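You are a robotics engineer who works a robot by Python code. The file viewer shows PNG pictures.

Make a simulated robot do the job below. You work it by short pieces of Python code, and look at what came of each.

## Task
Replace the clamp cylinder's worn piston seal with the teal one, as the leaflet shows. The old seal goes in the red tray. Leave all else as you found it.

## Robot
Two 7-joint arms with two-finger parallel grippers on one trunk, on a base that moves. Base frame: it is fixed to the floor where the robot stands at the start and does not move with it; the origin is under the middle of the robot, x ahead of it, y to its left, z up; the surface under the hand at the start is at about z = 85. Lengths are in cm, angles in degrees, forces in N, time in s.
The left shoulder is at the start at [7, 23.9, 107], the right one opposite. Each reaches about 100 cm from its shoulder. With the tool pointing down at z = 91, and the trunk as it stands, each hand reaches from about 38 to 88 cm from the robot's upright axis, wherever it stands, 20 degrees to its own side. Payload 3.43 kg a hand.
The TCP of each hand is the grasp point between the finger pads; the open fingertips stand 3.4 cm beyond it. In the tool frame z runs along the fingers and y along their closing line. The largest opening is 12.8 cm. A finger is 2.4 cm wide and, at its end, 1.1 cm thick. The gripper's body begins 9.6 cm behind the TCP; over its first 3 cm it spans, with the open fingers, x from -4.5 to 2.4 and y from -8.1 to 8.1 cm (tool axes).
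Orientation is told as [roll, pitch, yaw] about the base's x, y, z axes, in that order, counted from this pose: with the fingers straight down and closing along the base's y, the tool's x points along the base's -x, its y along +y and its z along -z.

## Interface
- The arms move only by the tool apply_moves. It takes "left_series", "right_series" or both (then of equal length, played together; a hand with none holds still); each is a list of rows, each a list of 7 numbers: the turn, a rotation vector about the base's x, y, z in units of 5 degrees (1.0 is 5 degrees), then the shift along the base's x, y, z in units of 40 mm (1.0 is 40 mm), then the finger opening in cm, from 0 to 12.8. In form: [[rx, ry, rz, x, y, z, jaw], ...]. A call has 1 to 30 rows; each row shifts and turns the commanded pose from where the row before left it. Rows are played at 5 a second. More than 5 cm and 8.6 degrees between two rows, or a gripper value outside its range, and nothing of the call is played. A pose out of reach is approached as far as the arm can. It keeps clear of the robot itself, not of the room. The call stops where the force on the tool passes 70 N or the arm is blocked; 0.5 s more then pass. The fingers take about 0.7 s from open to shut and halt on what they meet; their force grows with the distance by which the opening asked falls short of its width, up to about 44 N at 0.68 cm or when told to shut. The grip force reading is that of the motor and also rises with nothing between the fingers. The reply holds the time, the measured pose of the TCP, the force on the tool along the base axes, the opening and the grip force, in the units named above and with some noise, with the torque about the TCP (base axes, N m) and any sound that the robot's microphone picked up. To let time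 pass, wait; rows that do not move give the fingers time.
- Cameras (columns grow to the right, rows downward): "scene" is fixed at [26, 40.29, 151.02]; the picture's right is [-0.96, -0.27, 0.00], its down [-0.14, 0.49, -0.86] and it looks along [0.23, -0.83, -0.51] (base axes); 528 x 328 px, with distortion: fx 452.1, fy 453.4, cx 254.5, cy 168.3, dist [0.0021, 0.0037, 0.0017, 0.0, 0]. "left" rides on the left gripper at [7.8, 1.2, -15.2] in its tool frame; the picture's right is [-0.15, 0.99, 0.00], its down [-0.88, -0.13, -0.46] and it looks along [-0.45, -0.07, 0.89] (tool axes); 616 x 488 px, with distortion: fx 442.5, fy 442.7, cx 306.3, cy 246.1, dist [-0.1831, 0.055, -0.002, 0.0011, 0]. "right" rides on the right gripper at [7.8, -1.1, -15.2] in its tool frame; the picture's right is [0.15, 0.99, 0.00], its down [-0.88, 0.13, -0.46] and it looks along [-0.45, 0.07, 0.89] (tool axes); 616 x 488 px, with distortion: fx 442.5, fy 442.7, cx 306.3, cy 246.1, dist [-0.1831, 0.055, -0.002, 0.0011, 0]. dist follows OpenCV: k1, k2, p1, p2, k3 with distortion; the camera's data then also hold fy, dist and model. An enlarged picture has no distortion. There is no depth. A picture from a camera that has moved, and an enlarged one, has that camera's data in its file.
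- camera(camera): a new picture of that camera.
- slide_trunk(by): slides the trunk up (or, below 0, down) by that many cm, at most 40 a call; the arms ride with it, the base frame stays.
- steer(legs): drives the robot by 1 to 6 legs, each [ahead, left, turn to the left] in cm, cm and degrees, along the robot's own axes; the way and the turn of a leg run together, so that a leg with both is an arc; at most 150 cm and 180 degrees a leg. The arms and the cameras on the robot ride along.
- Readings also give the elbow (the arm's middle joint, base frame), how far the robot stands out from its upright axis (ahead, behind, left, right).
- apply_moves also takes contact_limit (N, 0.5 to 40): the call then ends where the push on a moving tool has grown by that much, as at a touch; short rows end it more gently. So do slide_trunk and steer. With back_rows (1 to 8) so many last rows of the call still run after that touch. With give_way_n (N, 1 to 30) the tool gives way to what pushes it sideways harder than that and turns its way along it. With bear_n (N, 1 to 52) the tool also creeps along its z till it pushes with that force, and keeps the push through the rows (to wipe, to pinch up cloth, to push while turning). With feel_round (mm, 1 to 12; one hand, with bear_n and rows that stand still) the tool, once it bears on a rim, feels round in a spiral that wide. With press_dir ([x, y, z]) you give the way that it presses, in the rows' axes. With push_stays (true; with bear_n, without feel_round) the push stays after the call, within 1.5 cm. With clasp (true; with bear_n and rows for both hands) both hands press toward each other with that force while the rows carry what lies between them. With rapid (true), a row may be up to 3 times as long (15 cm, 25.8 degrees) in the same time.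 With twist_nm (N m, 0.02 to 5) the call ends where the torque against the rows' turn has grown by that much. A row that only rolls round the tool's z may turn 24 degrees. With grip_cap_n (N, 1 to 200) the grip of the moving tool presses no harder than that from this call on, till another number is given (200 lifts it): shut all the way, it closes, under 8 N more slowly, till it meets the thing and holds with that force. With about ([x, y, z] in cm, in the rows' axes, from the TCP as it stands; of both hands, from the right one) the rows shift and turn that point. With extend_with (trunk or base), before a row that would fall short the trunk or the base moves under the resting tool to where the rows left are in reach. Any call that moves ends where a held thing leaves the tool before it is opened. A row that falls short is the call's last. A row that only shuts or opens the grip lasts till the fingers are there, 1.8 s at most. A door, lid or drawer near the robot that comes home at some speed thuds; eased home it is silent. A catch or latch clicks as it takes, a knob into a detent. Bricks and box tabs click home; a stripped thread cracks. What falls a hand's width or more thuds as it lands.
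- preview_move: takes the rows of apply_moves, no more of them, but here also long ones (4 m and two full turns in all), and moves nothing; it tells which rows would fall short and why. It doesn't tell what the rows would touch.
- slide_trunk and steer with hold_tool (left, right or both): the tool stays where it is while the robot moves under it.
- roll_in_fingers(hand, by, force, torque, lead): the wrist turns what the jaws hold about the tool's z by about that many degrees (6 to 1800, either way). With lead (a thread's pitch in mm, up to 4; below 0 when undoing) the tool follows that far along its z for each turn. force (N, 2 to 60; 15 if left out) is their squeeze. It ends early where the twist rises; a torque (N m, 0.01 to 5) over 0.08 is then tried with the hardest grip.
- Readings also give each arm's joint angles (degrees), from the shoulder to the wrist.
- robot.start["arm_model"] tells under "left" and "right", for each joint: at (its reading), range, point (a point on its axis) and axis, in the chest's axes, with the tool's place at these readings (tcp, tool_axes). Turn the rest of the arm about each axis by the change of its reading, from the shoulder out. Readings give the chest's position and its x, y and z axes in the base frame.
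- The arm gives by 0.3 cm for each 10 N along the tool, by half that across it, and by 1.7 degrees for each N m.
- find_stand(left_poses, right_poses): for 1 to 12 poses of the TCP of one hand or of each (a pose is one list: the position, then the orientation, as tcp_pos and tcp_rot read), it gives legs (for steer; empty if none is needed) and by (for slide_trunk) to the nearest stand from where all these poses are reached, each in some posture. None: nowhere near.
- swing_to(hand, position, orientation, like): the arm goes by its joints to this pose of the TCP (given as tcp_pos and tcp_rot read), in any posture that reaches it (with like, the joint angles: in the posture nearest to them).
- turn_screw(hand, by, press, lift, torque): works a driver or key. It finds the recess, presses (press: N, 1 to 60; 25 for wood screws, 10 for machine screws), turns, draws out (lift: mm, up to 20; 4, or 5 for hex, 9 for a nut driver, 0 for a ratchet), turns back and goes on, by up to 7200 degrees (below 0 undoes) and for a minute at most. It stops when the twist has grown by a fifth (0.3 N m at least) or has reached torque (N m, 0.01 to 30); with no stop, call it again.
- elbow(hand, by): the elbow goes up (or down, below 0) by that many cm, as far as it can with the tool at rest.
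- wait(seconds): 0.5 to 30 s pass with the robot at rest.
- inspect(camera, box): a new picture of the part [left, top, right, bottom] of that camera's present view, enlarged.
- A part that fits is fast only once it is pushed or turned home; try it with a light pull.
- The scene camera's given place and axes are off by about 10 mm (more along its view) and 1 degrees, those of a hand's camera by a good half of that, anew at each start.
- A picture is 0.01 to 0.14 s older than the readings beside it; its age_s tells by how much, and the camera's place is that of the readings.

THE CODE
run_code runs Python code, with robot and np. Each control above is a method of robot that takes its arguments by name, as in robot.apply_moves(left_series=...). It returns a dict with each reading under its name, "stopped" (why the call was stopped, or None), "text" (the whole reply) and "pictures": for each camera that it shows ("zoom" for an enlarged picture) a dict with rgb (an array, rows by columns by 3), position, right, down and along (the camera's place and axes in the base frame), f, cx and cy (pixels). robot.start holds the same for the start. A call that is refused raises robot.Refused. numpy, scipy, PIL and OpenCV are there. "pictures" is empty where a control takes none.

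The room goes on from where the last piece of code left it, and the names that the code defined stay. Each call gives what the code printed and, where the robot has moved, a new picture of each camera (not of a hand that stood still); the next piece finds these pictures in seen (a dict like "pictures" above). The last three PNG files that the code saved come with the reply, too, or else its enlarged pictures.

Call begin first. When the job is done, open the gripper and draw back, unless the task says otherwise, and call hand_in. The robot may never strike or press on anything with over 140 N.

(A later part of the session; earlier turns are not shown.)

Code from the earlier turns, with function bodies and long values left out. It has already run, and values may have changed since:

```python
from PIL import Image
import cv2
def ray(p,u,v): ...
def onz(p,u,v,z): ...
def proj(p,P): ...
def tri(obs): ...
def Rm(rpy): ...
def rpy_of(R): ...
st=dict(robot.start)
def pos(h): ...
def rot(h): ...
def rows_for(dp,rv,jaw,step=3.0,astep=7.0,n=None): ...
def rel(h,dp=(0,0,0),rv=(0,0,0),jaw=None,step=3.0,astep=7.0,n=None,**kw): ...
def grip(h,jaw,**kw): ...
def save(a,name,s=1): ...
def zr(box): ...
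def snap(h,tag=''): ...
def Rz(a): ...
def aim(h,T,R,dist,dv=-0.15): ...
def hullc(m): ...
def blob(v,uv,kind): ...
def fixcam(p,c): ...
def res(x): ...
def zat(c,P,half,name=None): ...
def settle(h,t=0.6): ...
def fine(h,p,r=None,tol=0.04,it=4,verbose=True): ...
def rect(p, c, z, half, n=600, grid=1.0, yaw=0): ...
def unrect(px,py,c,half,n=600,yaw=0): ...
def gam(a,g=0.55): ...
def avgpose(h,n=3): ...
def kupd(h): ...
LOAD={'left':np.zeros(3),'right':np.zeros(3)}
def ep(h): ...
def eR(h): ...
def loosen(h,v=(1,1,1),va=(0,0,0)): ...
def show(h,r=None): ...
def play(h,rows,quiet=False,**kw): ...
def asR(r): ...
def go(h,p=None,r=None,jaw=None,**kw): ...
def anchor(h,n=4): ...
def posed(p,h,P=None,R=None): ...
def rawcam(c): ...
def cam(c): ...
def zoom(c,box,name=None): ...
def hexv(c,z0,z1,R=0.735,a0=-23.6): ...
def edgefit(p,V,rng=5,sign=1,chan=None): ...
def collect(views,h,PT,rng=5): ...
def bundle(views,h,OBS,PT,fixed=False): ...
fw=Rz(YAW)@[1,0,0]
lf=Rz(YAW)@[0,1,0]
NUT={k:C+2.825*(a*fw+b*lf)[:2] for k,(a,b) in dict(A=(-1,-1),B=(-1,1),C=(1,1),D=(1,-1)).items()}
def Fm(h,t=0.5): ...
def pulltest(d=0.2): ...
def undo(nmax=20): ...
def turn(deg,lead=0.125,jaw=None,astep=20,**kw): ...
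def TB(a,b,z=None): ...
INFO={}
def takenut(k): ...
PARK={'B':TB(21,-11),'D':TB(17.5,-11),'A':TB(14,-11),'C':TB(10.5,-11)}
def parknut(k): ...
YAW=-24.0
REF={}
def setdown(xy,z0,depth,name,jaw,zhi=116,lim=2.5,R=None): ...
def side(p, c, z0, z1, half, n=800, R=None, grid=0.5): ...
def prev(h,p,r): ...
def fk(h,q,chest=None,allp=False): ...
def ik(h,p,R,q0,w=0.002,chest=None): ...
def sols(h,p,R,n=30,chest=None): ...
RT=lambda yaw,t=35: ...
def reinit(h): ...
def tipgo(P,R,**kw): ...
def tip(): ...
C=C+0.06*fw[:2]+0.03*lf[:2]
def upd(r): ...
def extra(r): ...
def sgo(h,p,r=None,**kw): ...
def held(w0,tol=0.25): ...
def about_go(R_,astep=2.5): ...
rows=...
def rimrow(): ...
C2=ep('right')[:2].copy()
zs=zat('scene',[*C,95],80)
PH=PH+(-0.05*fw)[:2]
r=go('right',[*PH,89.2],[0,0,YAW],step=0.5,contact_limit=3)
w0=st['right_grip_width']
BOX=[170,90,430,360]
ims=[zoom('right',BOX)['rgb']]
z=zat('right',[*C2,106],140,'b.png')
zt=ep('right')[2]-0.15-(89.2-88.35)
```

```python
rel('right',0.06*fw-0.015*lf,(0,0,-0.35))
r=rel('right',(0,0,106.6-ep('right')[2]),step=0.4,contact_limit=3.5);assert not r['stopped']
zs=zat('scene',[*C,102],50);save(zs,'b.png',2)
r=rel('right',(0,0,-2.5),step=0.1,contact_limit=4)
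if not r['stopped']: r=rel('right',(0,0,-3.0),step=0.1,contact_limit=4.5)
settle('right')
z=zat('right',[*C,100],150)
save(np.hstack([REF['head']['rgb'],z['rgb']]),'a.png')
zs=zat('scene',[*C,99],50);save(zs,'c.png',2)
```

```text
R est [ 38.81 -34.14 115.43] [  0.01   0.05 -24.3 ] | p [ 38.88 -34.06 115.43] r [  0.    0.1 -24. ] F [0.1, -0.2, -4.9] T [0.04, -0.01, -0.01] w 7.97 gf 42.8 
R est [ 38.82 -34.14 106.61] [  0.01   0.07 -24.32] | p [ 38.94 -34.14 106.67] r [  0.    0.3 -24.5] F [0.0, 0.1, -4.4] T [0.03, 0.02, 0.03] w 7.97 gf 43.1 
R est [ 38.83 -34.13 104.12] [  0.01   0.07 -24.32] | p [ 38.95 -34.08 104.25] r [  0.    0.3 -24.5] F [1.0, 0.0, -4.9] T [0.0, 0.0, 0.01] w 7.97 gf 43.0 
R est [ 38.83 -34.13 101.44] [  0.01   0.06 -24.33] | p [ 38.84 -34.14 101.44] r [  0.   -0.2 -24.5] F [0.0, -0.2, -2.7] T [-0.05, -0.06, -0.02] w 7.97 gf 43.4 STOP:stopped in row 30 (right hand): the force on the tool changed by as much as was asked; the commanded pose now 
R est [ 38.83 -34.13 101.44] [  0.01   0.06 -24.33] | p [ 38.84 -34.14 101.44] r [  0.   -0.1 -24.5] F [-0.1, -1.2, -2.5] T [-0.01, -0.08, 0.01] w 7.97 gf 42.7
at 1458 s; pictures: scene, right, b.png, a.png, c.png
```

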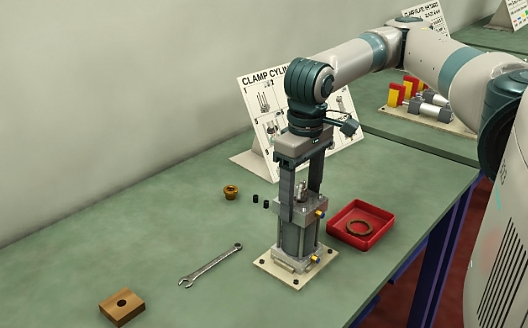

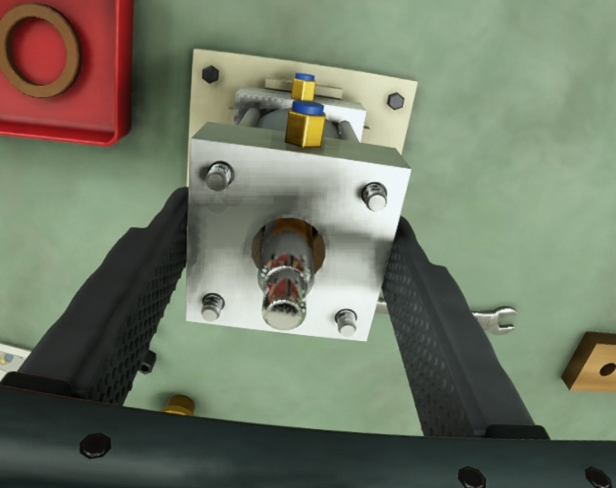

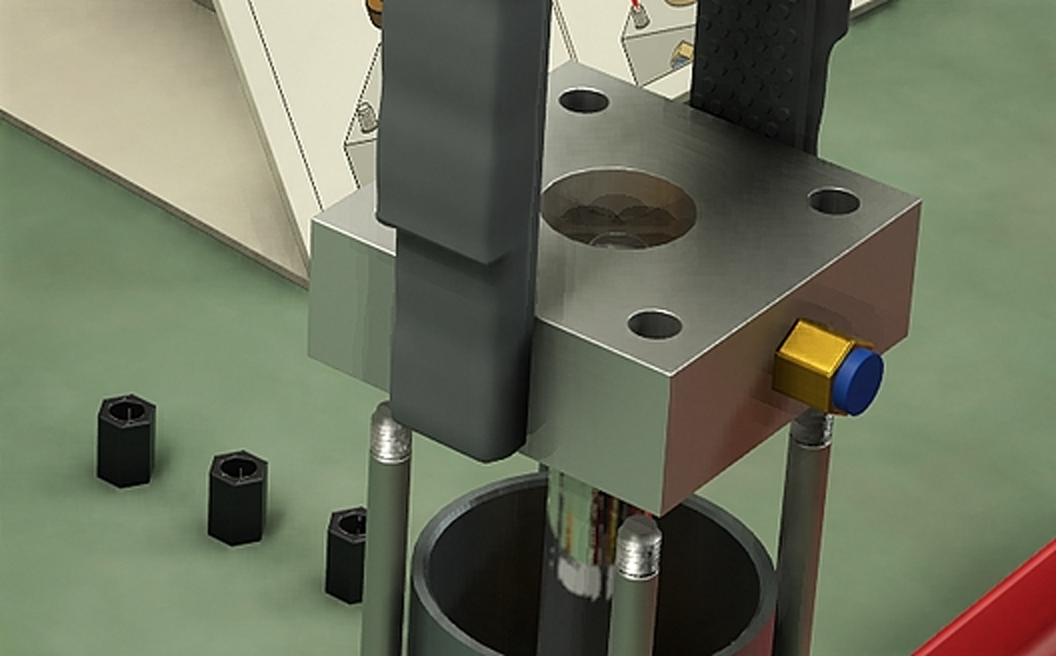

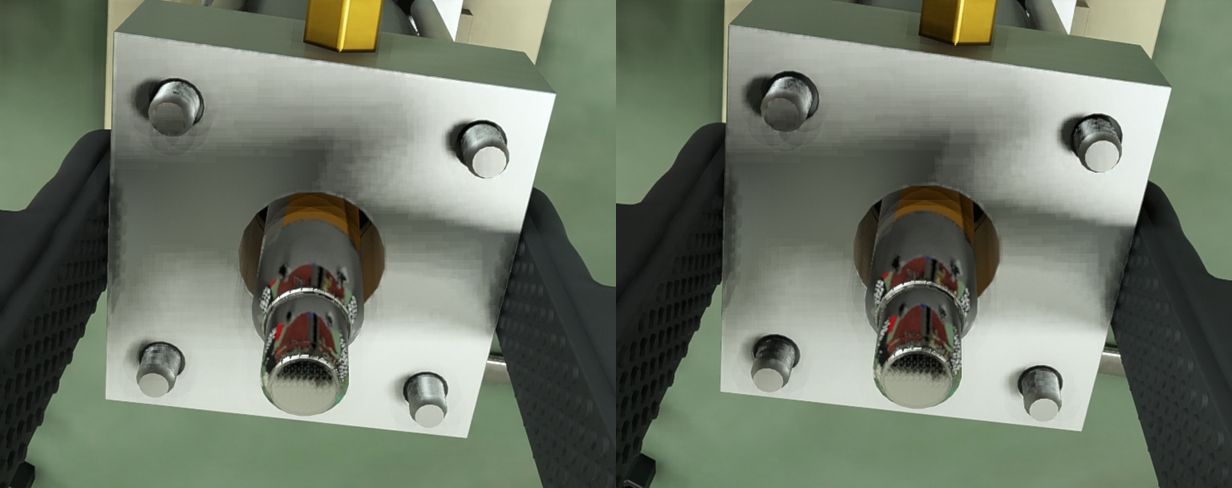

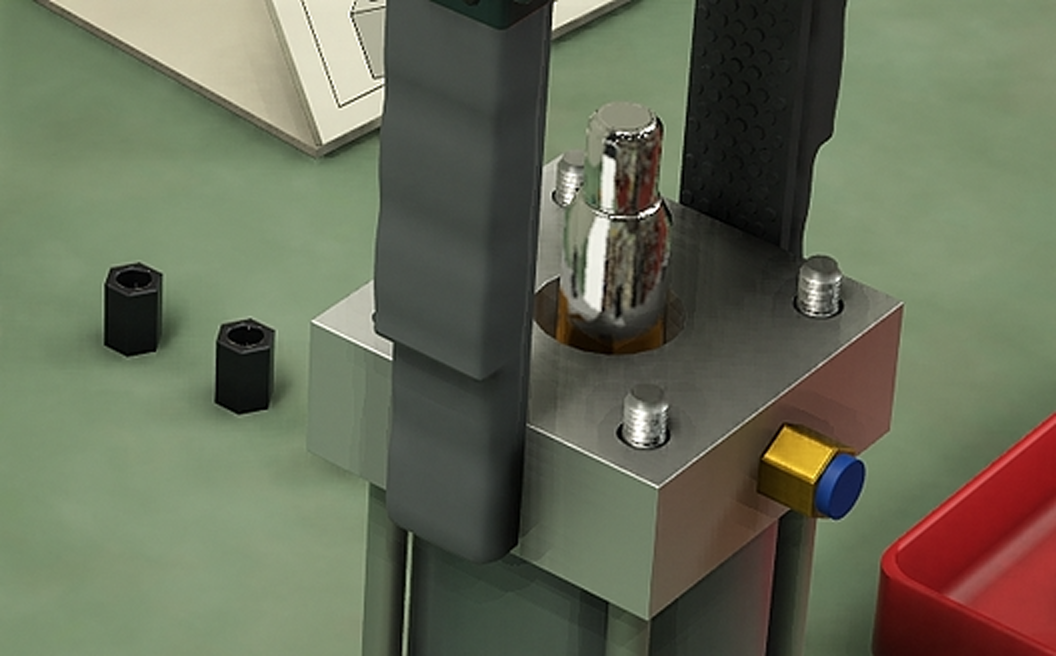

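```python
rel('right',(0,0,-0.25),step=0.1);settle('right');LOAD['right']=np.zeros(3)
C2=ep('right')[:2].copy()
rel('right',(0,0,0.12),quiet=True)
grip('right',9.6);rel('right',(0,0,11),step=1.2,quiet=True)
PBu=PARK['bush']
sgo('right',np.r_[PBu,112],[0,0,YAW],jaw=5.0,quiet=True);sgo('right',np.r_[PBu,94],quiet=True);anchor('right',4)
z=zat('right',[*PBu,87.8],90)
save(rect(z,PBu,87.8,3,yaw=YAW,grid=0.5),'a.png');print(st['right_elbow'])
```

```text
R est [ 38.83 -34.13 101.19] [  0.01   0.06 -24.33] | p [ 38.86 -34.12 101.44] r [ -0.1  -0.2 -24.5] F [-0.6, -0.8, 1.6] T [-0.06, -0.04, -0.02] w 7.97 gf 42.8 
R est [ 38.83 -34.13 101.19] [  0.01   0.06 -24.33] | p [ 38.87 -34.12 101.44] r [ -0.1  -0.2 -24.5] F [-1.6, -1.9, 2.9] T [-0.12, -0.04, -0.04] w 7.97 gf 43.0 
R est [ 38.83 -34.13 101.4 ] [  0.01   0.06 -24.33] | p [ 38.91 -34.05 101.57] r [ -0.1   0.  -24.4] F [-0.1, -0.9, -0.7] T [0.01, -0.01, 0.01] w 9.54 gf 0.1 
R est [ 60.15 -52.54  93.98] [  0.04  -0.01 -24.02] | p [ 60.28 -52.52  93.91] r [  0.   -0.1 -24.1] F [0.5, -1.5, -0.2] T [0.0, 0.02, -0.02] w 5.0 gf 0.2 
[27.36, -61.34, 122.65]
at 1471 s; pictures: scene, right, a.png
```

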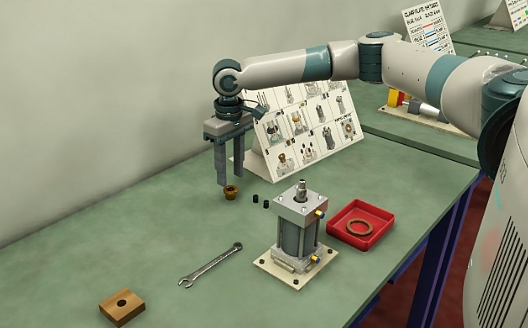

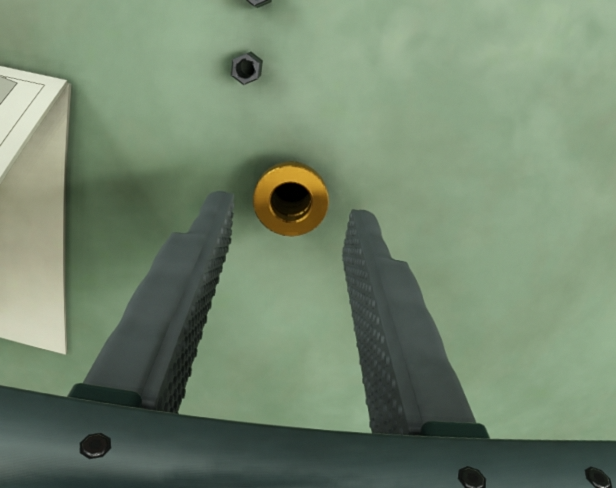

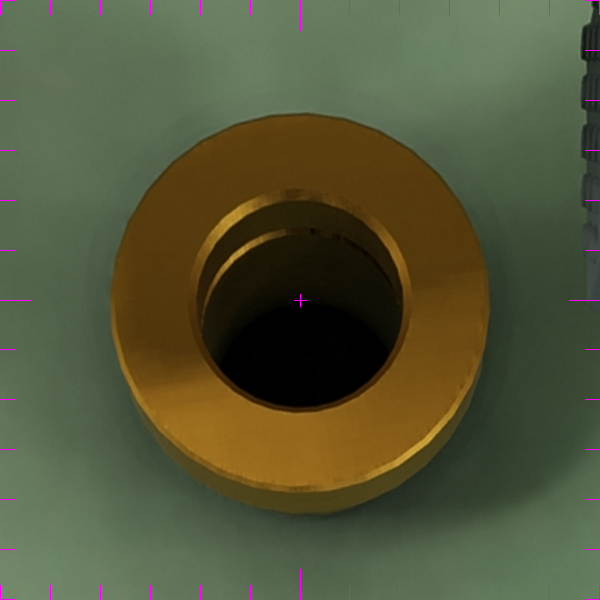

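```python
r=go('right',[*PBu,90.5],[0,0,YAW],step=0.4,contact_limit=3);assert not r['stopped']
grip('right',0,grip_cap_n=8);grip('right',0,grip_cap_n=25);w0=st['right_grip_width']
BOX=[220,160,360,290]
ims=[zoom('right',BOX)['rgb']]
rel('right',(0,0,1.0),step=0.25);LOAD['right']=np.array([0,0,-0.9]);settle('right',2);held(w0,0.1)
sgo('right',[*PBu,113],step=1.0,quiet=True);held(w0,0.1)
sgo('right',[*C2,113],[0,0,YAW],step=1.0,quiet=True);held(w0,0.1);anchor('right',4)
ims.append(zoom('right',BOX)['rgb']);save(np.hstack(ims),'c.png')
z=zat('right',[*C2,104],120,'b.png')
zt=ep('right')[2]-(90.5-87.8)
save(np.hstack([rect(z,C2,zt,2.25,yaw=YAW,grid=0.5),rect(z,C2,101.65,4.5,yaw=YAW)]),'a.png')
```

```text
R est [ 60.15 -52.54  90.49] [  0.   0. -24.] | p [ 60.22 -52.6   90.43] r [  0.   0. -24.] F [-0.8, -0.5, 0.2] T [-0.02, -0.01, 0.03] w 5.0 gf 0.1 
R est [ 60.15 -52.55  90.48] [  0.     0.03 -24.  ] | p [ 60.24 -52.59  90.39] r [  0.    0.3 -24. ] F [0.1, 0.2, -0.4] T [0.0, 0.02, -0.01] w 3.76 gf 11.2 
R est [ 60.16 -52.55  90.48] [ -0.03   0.04 -24.  ] | p [ 60.23 -52.55  90.39] r [ -0.3   0.1 -24. ] F [0.0, -0.3, 1.3] T [0.02, -0.02, 0.0] w 3.71 gf 25.9 
R est [ 60.16 -52.55  91.46] [ -0.03   0.04 -24.  ] | p [ 60.21 -52.58  91.3 ] r [ -0.3   0.1 -24. ] F [-0.4, 0.4, -0.5] T [-0.01, 0.02, 0.02] w 3.71 gf 25.9 
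R est [ 60.16 -52.55  91.46] [ -0.03   0.04 -24.  ] | p [ 60.22 -52.58  91.31] r [ -0.3   0.1 -24. ] F [0.2, -0.4, -0.5] T [0.0, 0.01, -0.01] w 3.71 gf 25.9 
R est [ 38.81 -34.18 112.97] [ -0.02   0.02 -23.98] | p [ 38.93 -34.19 112.94] r [ -0.1  -0.1 -24. ] F [0.6, 0.3, -1.5] T [0.01, 0.01, 0.01] w 3.71 gf 25.8
at 1493 s; pictures: scene, right, c.png, b.png, a.png
```

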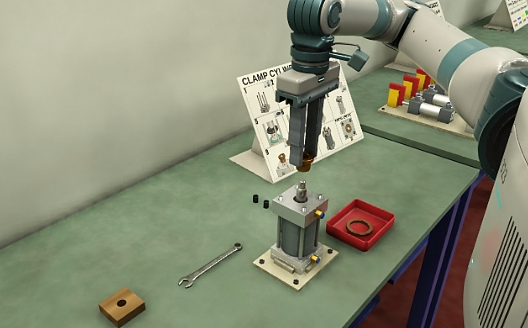

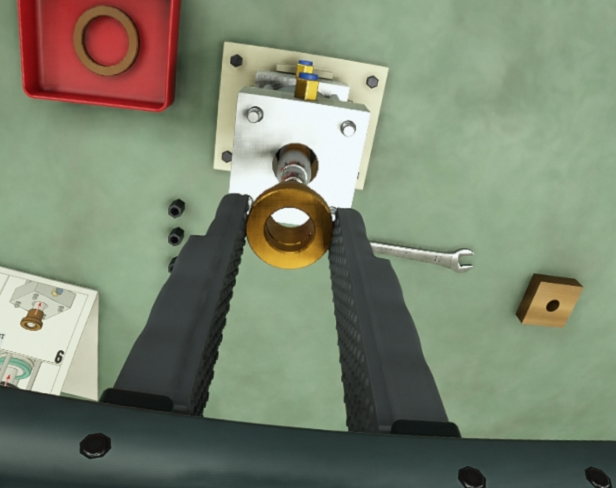

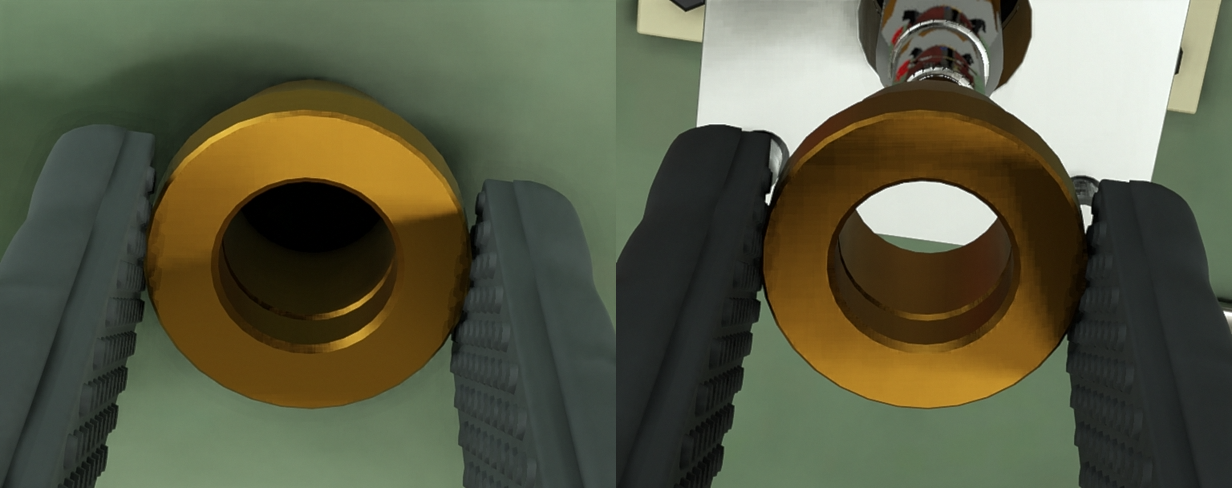

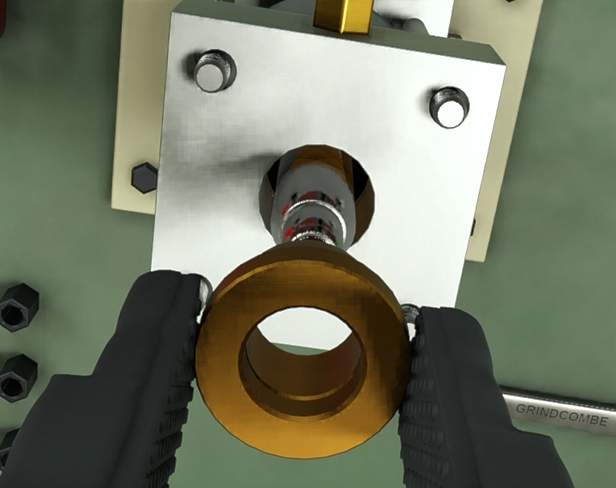

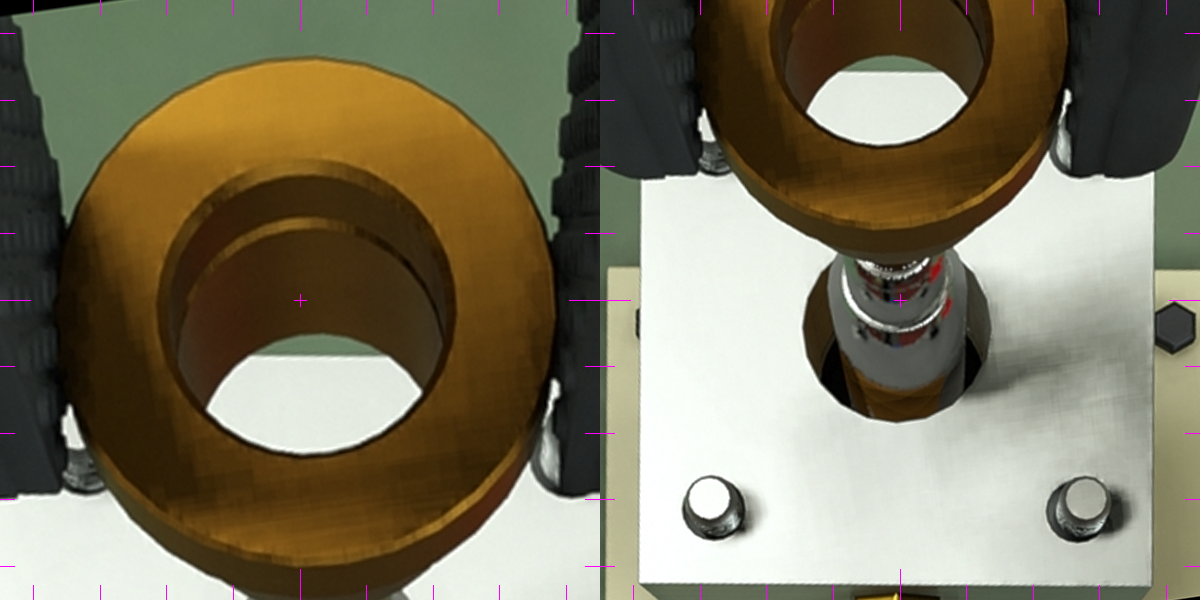

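```python
rel('right',0.095*lf-0.085*fw)
r=rel('right',(0,0,111-ep('right')[2]),step=0.4,contact_limit=3)
for k in range(3):
    d=max(-2.9,103.9-ep('right')[2])
    r=rel('right',(0,0,d),step=0.1,contact_limit=3.5)
    if r['stopped']: break
settle('right')
z=zat('right',[*C,101],110)
save(np.hstack([REF['bush']['rgb'],z['rgb']]),'a.png')
zs=zat('scene',[*C,101],44);save(zs,'c.png',2)
```

```text
R est [ 38.77 -34.07 112.97] [ -0.02   0.02 -23.98] | p [ 38.8  -34.18 112.94] r [ -0.1  -0.1 -24. ] F [0.2, -0.4, -0.3] T [-0.02, 0.0, -0.01] w 3.71 gf 25.8 
R est [ 38.76 -34.06 111.  ] [ -0.02   0.02 -23.98] | p [ 38.63 -33.97 111.  ] r [ -0.1  -0.1 -24. ] F [0.0, -0.2, -0.5] T [-0.02, -0.02, -0.01] w 3.71 gf 26.0 
R est [ 38.76 -34.07 108.1 ] [ -0.02   0.02 -23.98] | p [ 38.75 -34.11 108.14] r [ -0.1  -0.2 -24. ] F [1.1, 0.0, -0.3] T [0.01, -0.08, 0.01] w 3.71 gf 25.7 
R est [ 38.76 -34.07 106.09] [ -0.02   0.02 -23.98] | p [ 38.77 -34.2  106.09] r [ -0.1  -0.1 -24. ] F [1.2, 0.4, 0.7] T [0.03, 0.0, 0.04] w 3.71 gf 25.6 STOP:stopped in row 22 (right hand): the force on the tool changed by as much as was asked; the commanded pose now 
R est [ 38.76 -34.07 106.09] [ -0.02   0.02 -23.98] | p [ 38.77 -34.19 106.09] r [ -0.1  -0.2 -24. ] F [1.0, 1.0, -0.5] T [0.04, -0.05, 0.0] w 3.71 gf 25.7
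at 1506 s; pictures: scene, right, a.png, c.png
```

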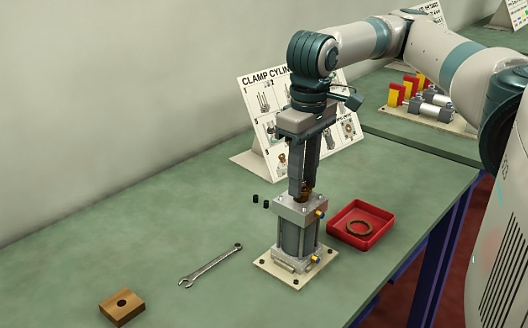

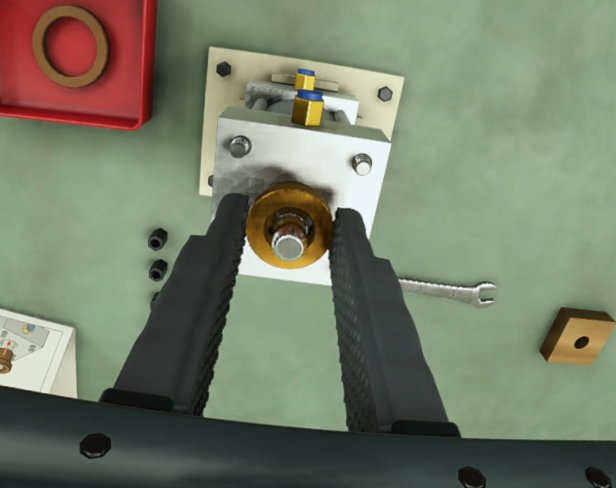

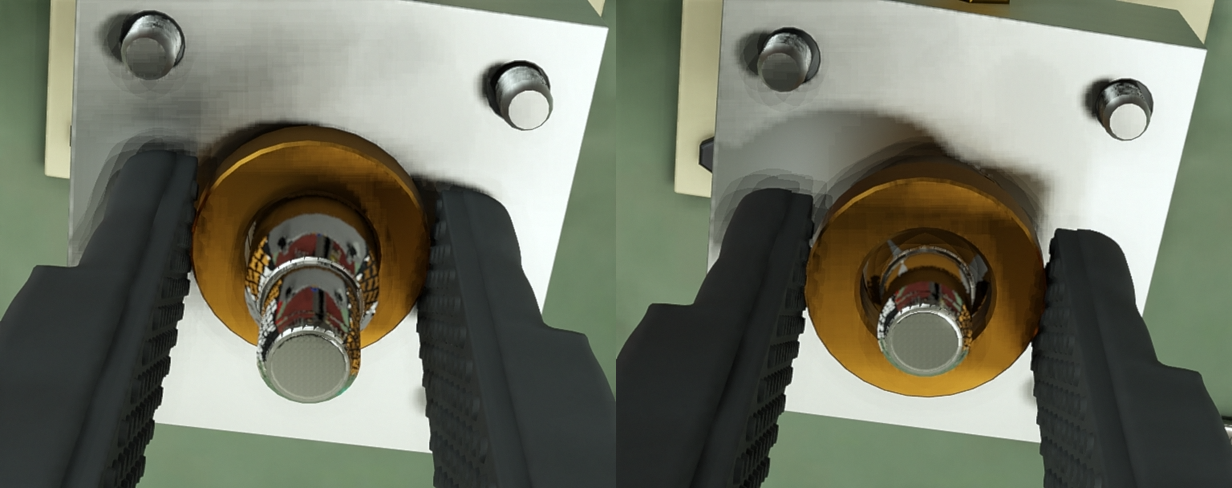

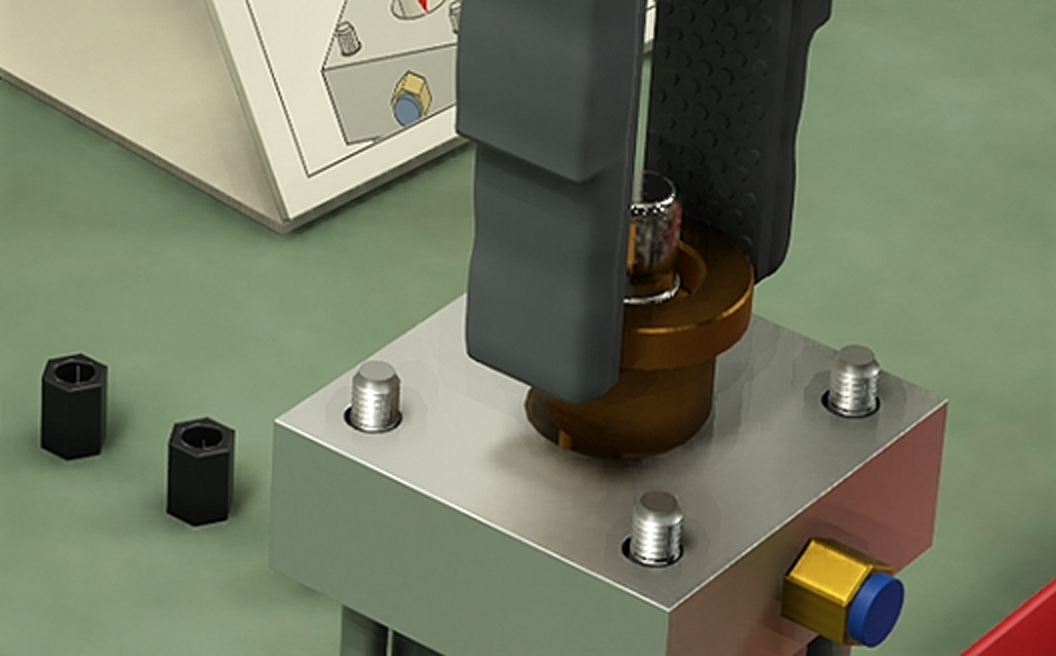

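```python
import inspect as _i
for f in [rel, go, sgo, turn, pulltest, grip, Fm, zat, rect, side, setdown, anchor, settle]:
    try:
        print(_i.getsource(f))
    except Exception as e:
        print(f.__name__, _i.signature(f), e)
show('right')
print(ep('right'), Fm('right'))
zat('right',[*C,101],110,'b0')
zat('scene',[*C,101],25,'b1')
```

```text
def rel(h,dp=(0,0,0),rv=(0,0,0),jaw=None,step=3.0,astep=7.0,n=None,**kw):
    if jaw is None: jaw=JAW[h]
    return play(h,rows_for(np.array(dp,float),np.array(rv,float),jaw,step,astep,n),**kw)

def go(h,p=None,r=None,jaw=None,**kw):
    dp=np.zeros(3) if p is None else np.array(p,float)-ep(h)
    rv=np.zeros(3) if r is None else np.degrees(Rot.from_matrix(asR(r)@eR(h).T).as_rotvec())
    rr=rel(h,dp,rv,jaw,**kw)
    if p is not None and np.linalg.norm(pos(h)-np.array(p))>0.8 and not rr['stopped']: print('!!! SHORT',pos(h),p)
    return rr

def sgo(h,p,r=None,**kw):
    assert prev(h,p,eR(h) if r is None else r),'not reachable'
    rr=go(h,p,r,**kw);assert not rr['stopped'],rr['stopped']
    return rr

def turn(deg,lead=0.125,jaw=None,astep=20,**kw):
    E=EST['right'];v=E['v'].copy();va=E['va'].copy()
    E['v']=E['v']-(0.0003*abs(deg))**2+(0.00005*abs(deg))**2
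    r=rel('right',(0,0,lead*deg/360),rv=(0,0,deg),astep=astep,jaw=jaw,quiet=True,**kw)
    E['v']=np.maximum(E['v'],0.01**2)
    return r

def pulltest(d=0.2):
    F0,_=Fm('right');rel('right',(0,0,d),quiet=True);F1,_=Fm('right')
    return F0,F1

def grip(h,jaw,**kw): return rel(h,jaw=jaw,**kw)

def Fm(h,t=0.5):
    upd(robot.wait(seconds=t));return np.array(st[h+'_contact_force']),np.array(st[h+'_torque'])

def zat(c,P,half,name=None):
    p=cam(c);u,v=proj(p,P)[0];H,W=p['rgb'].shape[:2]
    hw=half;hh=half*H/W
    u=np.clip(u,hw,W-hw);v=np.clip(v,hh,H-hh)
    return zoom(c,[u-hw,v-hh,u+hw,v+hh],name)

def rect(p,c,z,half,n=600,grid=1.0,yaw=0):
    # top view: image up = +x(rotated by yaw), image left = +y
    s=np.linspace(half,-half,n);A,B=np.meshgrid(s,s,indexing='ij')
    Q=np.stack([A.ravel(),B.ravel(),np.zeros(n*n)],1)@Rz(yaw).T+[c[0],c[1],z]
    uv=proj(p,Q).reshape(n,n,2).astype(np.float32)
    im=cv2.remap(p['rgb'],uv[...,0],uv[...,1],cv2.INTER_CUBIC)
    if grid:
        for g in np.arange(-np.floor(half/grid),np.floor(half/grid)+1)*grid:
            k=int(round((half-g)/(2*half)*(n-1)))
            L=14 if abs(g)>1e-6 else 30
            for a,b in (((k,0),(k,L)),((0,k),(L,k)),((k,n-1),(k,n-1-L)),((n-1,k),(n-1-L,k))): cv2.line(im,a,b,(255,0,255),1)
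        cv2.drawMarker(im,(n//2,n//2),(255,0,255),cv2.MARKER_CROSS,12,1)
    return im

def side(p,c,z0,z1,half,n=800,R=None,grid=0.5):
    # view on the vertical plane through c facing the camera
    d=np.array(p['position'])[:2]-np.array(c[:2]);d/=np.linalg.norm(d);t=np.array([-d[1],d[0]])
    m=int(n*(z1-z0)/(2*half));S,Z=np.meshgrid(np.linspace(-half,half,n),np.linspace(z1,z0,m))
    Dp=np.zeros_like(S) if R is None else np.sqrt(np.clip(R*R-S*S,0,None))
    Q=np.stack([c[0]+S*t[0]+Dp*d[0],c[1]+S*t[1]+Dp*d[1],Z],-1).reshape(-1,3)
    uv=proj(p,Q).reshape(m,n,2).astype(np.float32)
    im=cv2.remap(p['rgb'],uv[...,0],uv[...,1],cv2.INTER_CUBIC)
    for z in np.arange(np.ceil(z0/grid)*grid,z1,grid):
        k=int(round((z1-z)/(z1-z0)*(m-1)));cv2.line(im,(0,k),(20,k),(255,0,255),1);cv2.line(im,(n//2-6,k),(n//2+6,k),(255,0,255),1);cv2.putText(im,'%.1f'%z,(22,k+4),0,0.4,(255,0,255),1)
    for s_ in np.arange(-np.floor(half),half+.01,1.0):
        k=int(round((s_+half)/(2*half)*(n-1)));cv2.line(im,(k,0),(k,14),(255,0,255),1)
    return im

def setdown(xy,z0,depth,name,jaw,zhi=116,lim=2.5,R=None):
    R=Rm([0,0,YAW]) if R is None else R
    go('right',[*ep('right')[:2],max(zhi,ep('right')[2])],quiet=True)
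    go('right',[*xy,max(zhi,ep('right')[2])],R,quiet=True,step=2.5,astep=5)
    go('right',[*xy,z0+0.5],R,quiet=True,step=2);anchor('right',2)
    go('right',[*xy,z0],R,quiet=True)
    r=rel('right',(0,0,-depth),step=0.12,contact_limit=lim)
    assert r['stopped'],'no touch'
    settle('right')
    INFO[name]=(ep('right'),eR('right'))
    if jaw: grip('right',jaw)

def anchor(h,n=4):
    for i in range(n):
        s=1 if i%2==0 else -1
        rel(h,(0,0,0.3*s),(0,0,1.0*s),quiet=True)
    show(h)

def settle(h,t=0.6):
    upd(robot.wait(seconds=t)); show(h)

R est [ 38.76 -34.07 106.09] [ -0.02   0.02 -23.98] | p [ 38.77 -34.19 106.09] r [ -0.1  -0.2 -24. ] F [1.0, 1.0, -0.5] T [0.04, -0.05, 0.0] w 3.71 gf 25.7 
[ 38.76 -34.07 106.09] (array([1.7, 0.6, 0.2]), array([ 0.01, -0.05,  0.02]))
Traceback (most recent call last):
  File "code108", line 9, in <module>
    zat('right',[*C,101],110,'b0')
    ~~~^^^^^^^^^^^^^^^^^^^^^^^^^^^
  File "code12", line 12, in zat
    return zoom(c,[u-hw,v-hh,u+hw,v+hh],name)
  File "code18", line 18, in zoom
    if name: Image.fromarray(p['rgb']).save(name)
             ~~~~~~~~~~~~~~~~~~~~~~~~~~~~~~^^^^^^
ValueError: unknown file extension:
at 1507 s; pictures: scene, 1688_zoom.png
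```

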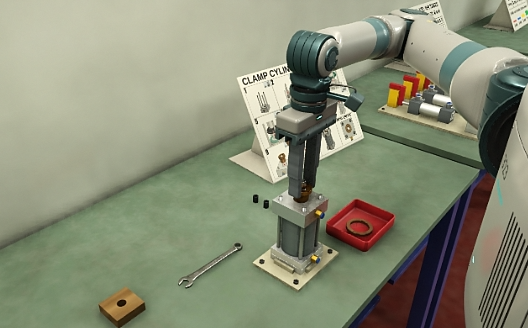

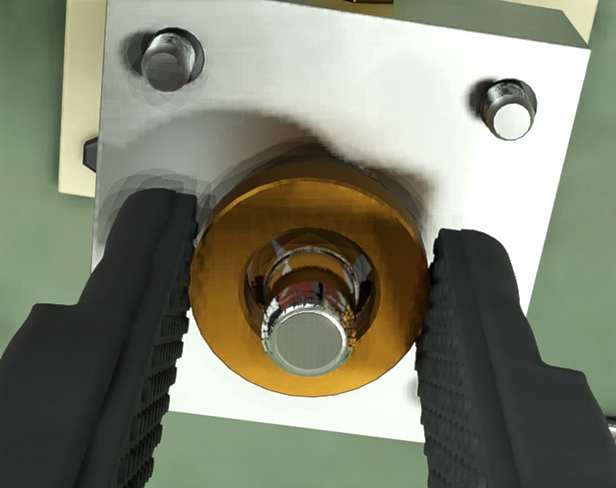

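```python
rel('right',(0,0,0.25),quiet=True)
print(Fm('right',1.0))
rel('right',(0.10,0.0,0),quiet=True);print(Fm('right',1.0))
rel('right',(0.08,-0.02,0),quiet=True);print(Fm('right',1.0))
show('right')
zat('scene',[*C,101],22,'b1.png')
zat('right',[*C,101],110,'b0.png')
```

```text
(array([ 1.6, -0.4, -1.6]), array([ 0.  , -0.05, -0.03]))
(array([-0.4, -0.3, -0.6]), array([0.02, 0.01, 0.01]))
(array([-0.3, -1. , -0.8]), array([-0.05, -0.01,  0.01]))
R est [ 38.94 -34.1  106.36] [ -0.02   0.02 -23.98] | p [ 38.99 -34.12 106.34] r [ -0.1  -0.1 -24. ] F [-0.3, -1.0, -0.8] T [-0.05, -0.01, 0.01] w 3.71 gf 25.6
at 1511 s; pictures: scene, b1.png, b0.png
```

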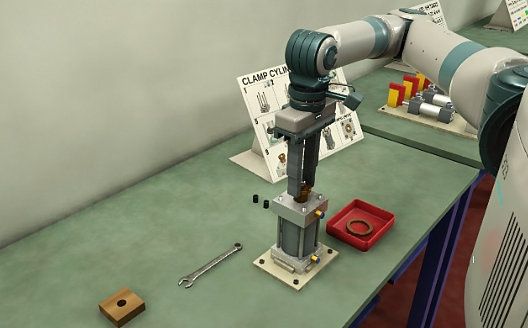

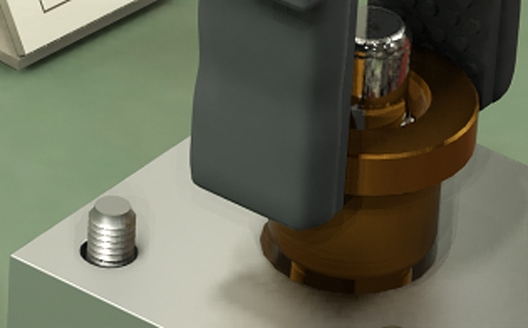

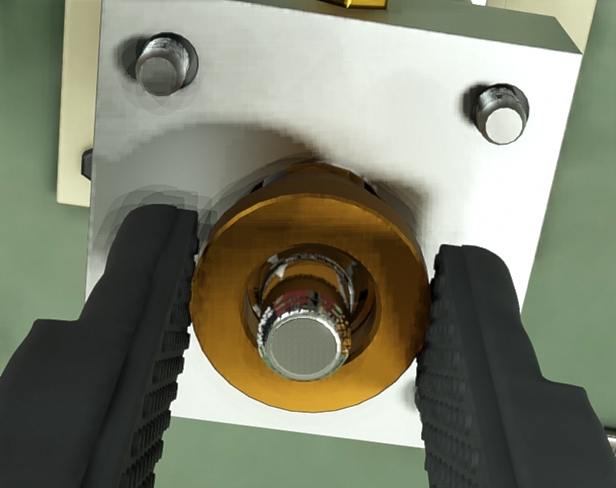

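```python
rel('right',(-0.03,0,0),quiet=True)
r=rel('right',(0,0,-0.8),step=0.1,contact_limit=4)
print(r['stopped']);print(Fm('right',1.0));show('right')
zat('scene',[*C,101],22,'b1.png')
zat('right',[*C,101],110,'b0.png')
```

```text
R est [ 38.9  -34.11 105.59] [ -0.02   0.02 -23.98] | p [ 38.77 -34.2  105.61] r [  0.   -0.1 -24. ] F [-0.2, 1.3, -1.2] T [0.01, -0.01, 0.0] w 3.71 gf 25.7 
None
(array([ 0.7,  0.9, -0.3]), array([ 0.01, -0.01, -0.01]))
R est [ 38.9  -34.11 105.59] [ -0.02   0.02 -23.98] | p [ 38.79 -34.21 105.58] r [  0.   -0.1 -24. ] F [0.7, 0.9, -0.3] T [0.01, -0.01, -0.01] w 3.71 gf 25.1
at 1515 s; pictures: scene, right, b1.png, b0.png
```

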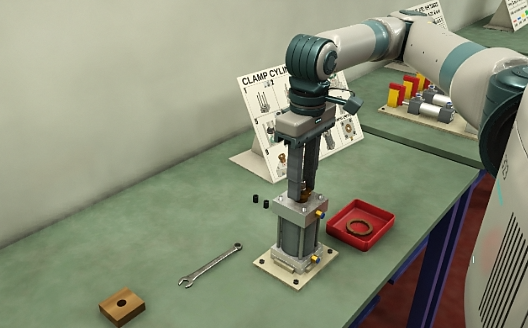

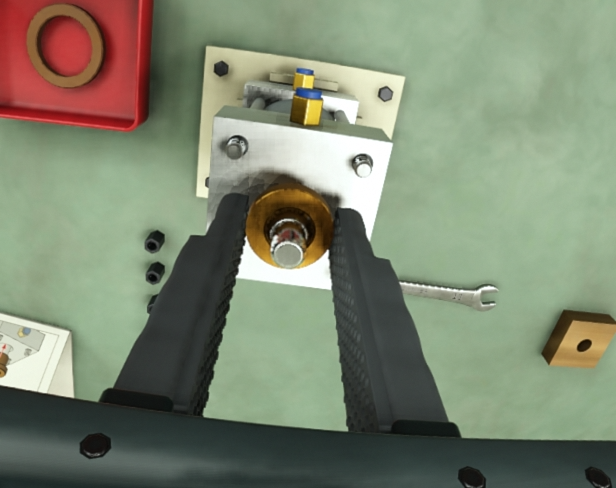

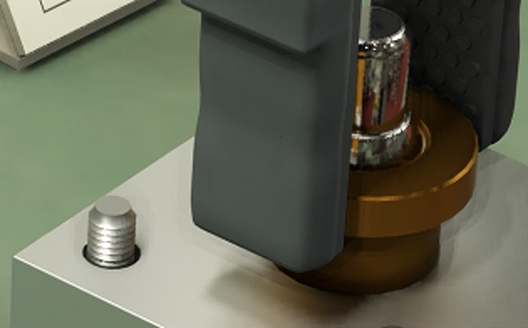

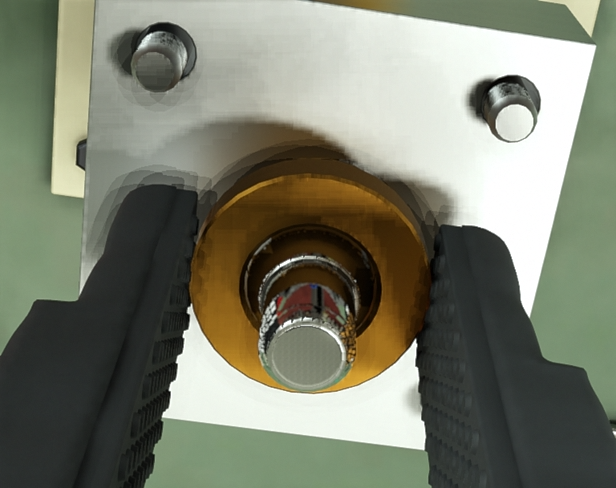

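```python
r=rel('right',(0,0,-1.7),step=0.1,contact_limit=4)
print(r['stopped']);print(Fm('right',1.0));show('right')
zat('scene',[*C,101],22,'b1.png')
zat('right',[*C,101],110,'b0.png')
```

```text
R est [ 38.9  -34.11 104.23] [ -0.02   0.02 -23.98] | p [ 38.82 -34.1  104.23] r [ -0.1  -0.1 -24. ] F [0.2, -0.3, 1.2] T [-0.05, 0.01, 0.03] w 3.71 gf 25.7 STOP:stopped in row 17 (right hand): the force on the tool changed by as much as was asked; the commanded pose now 
stopped in row 17 (right hand): the force on the tool changed by as much as was asked; the commanded pose now lies on the row's line, as far along as the tool got
(array([ 0.2, -0.5, -0.1]), array([-0.04, -0.03,  0.  ]))
R est [ 38.9  -34.11 104.23] [ -0.02   0.02 -23.98] | p [ 38.82 -34.09 104.23] r [ -0.1  -0.1 -24. ] F [0.2, -0.5, -0.1] T [-0.04, -0.03, 0.0] w 3.71 gf 25.9
at 1520 s; pictures: scene, right, b1.png, b0.png
```

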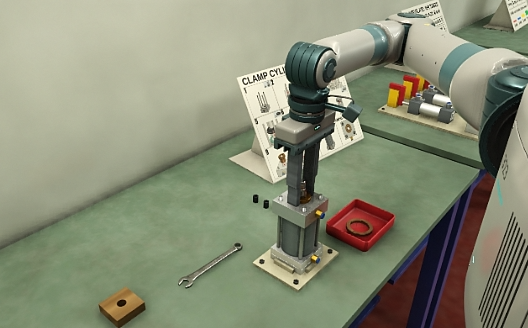

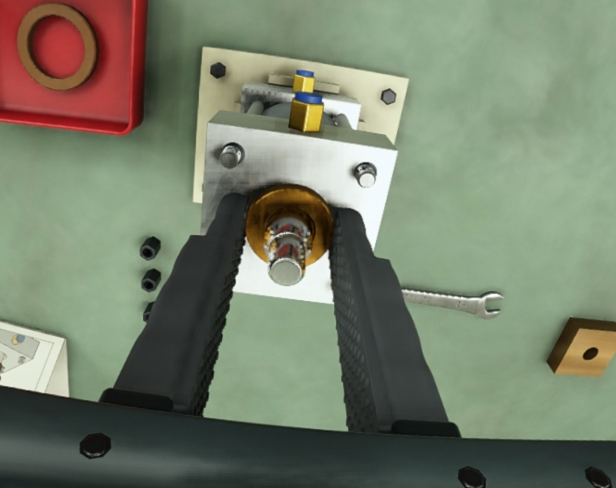

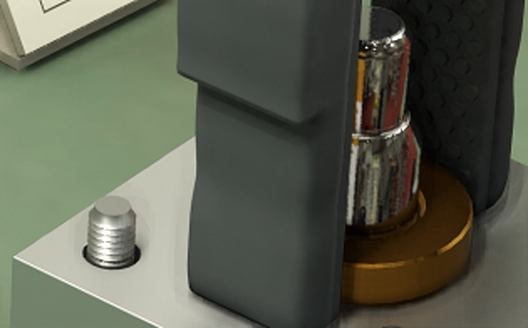

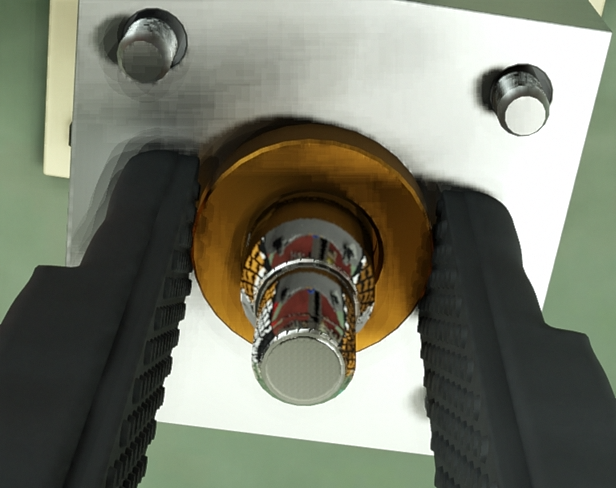

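```python
r=rel('right',(0,0,-0.2),step=0.05,quiet=True)
print(Fm('right',0.8));show('right')
rel('right',(0,0,0.2),quiet=True)
grip('right',5.0);LOAD['right']=np.zeros(3)
settle('right')
rel('right',(0,0,6),step=1.5)
print({k:(type(v),getattr(v,'keys',lambda:None)()) for k,v in REF.items()})
print(INFO.keys())
zat('scene',[*C,101],26,'b1.png')
zat('right',[*C,101],110,'b0.png')
```

```text
(array([ 1.1, -0.3,  1.7]), array([0.01, 0.02, 0.  ]))
R est [ 38.9  -34.11 104.03] [ -0.02   0.02 -23.98] | p [ 38.82 -34.12 104.23] r [ -0.1  -0.1 -24. ] F [1.1, -0.3, 1.7] T [0.01, 0.02, 0.0] w 3.71 gf 26.0 
R est [ 38.89 -34.11 104.23] [ -0.02   0.02 -23.98] | p [ 38.8  -34.09 104.24] r [ -0.1   0.  -24. ] F [0.3, 0.3, 0.4] T [0.0, 0.04, -0.02] w 5.02 gf 0.0 
R est [ 38.89 -34.11 104.23] [ -0.02   0.02 -23.98] | p [ 38.81 -34.09 104.24] r [ -0.1   0.  -24. ] F [-0.1, 0.3, 0.5] T [-0.01, 0.01, 0.03] w 5.02 gf 0.0 
R est [ 38.88 -34.12 110.23] [ -0.02   0.02 -23.98] | p [ 38.76 -34.18 110.22] r [ -0.1  -0.1 -24. ] F [0.3, 0.0, -0.4] T [0.02, -0.01, -0.01] w 5.02 gf 0.0 
{'bush': (<class 'dict'>, dict_keys(['position', 'right', 'down', 'along', 'f', 'cx', 'cy', 'age_s', 'rgb', 'tcp', 'R'])), 'head': (<class 'dict'>, dict_keys(['position', 'right', 'down', 'along', 'f', 'cx', 'cy', 'age_s', 'rgb', 'tcp', 'R'])), 'head_above': (<class 'dict'>, dict_keys(['position', 'right', 'down', 'along', 'f', 'cx', 'cy', 'age_s', 'rgb', 'tcp', 'R'])), 'head_park': (<class 'dict'>, dict_keys(['position', 'right', 'down', 'along', 'f', 'cx', 'cy', 'age_s', 'rgb', 'tcp', 'R'])), 'barrel': (<class 'dict'>, dict_keys(['position', 'right', 'down', 'along', 'f', 'cx', 'cy', 'age_s', 'rgb', 'tcp', 'R'])), 'barrel_park': (<class 'dict'>, dict_keys(['position', 'right', 'down', 'along', 'f', 'cx', 'cy', 'age_s',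 'rgb', 'tcp', 'R'])), 'yel': (<class 'dict'>, dict_keys(['position', 'right', 'down', 'along', 'f', 'cx', 'cy', 'age_s', 'rgb', 'tcp', 'R'])), 'yel_above': (<class 'dict'>, dict_keys(['position', 'right', 'down', 'along', 'f', 'cx', 'cy', 'age_s', 'rgb', 'tcp', 'R'])), 'yel_park': (<class 'dict'>, dict_keys(['position', 'right', 'down', 'along', 'f', 'cx', 'cy', 'age_s', 'rgb', 'tcp', 'R'])), 'disc': (<class 'dict'>, dict_keys(['position', 'right', 'down', 'along', 'f', 'cx', 'cy', 'age_s', 'rgb', 'tcp', 'R'])), 'rod': (<class 'dict'>, dict_keys(['position', 'right', 'down', 'along', 'f', 'cx', 'cy', 'age_s', 'rgb', 'tcp', 'R'])), 'seal_above': (<class 'dict'>, dict_keys(['position', 'right', 'down', 'along', 'f', 'cx', 'cy', 'age_s', 'rgb', 'tcp', 'R']))}
dict_keys(['nutB', 'nutD', 'nutA', 'nutC', 'bush_in', 'bush', 'head_in', 'head_above', 'head', 'barrel_in', 'barrel', 'yel_in', 'yel_above', 'yel', 'disc_in', 'rod_in', 'rod_blk', 'disc_blk', 'disc', 'seal_blk', 'seal_above', 'barrel2'])
at 1525 s; pictures: scene, right, b1.png, b0.png
```

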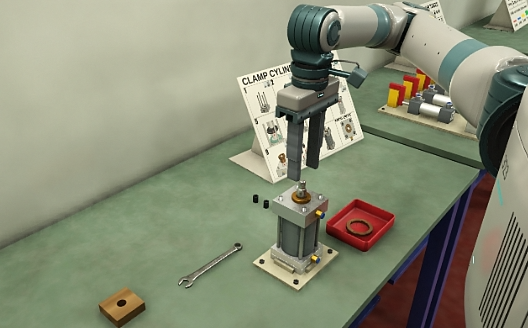

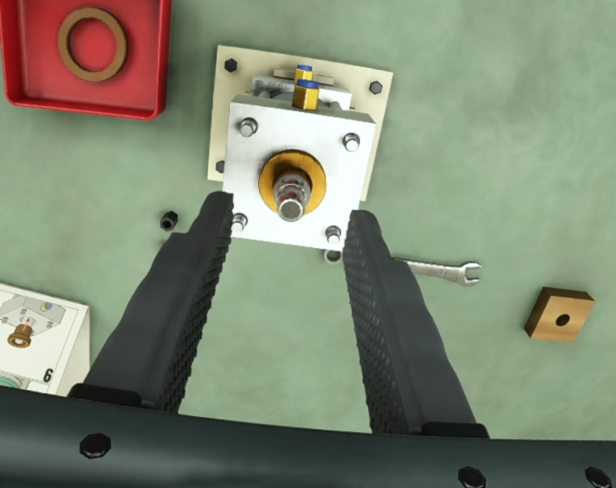

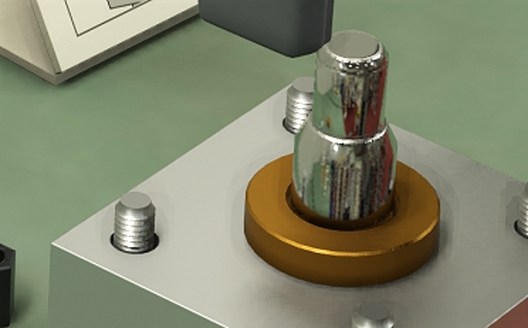

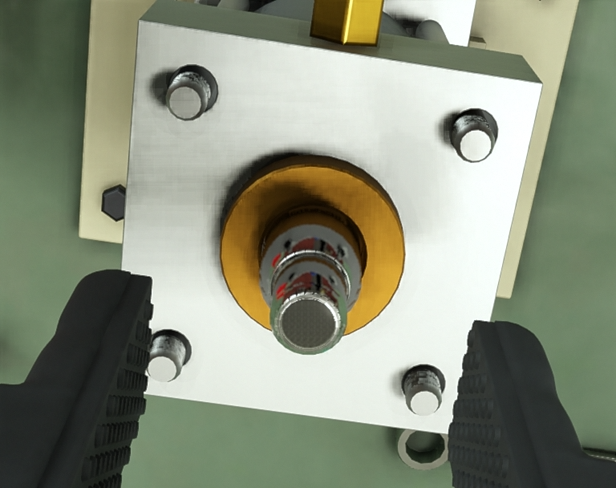

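```python
print(REF['bush']['tcp'], REF['head_above']['tcp'], {k:INFO[k][0] for k in ['nutA','nutB','nutC','nutD']})
print(NUT,PARK)
Image.fromarray(REF['bush']['rgb']).save('ref_bush.png')
p=zat('right',[*C,101],100)
ims=[rect(p,NUT[k],101.65,1.0,n=300,grid=0.2,yaw=YAW) for k in 'DCAB']
# layout: up=+fw, left=+lf  -> C D / B A
im=np.vstack([np.hstack([ims[1],ims[0]]),np.hstack([ims[3],ims[2]])])
Image.fromarray(im).save('studs.png')
s0=robot.start['pictures']['scene']['rgb'];s1=cam('scene')['rgb']
cr=lambda a:cv2.resize(a[165:295,240:345],None,fx=5,fy=5,interpolation=cv2.INTER_CUBIC)
Image.fromarray(np.hstack([cr(s0),cr(s1)])).save('cmp.png')
```

```text
[ 38.83 -34.14 104.21] [ 38.85 -34.14 106.34] {'nutA': array([ 47.06, -49.92,  89.39]), 'nutB': array([ 53.44, -52.8 ,  89.33]), 'nutC': array([ 43.87, -48.49,  89.47]), 'nutD': array([ 50.24, -51.35,  89.66])}
{'A': array([ 35.09, -35.55]), 'B': array([ 37.41, -30.4 ]), 'C': array([ 42.56, -32.73]), 'D': array([ 40.24, -37.88])} {'B': array([ 53.44, -52.81]), 'D': array([ 50.25, -51.36]), 'A': array([ 47.06, -49.92]), 'C': array([ 43.87, -48.48]), 'bush': array([ 60.14, -52.54]), 'head': array([ 56.39, -42.62]), 'barrel': array([ 46.32, -19.97]), 'yel': array([ 64.51, -44.09]), 'disc': array([ 72.4 , -22.96])}
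at 1525 s; pictures: ref_bush.png, studs.png, cmp.png
```

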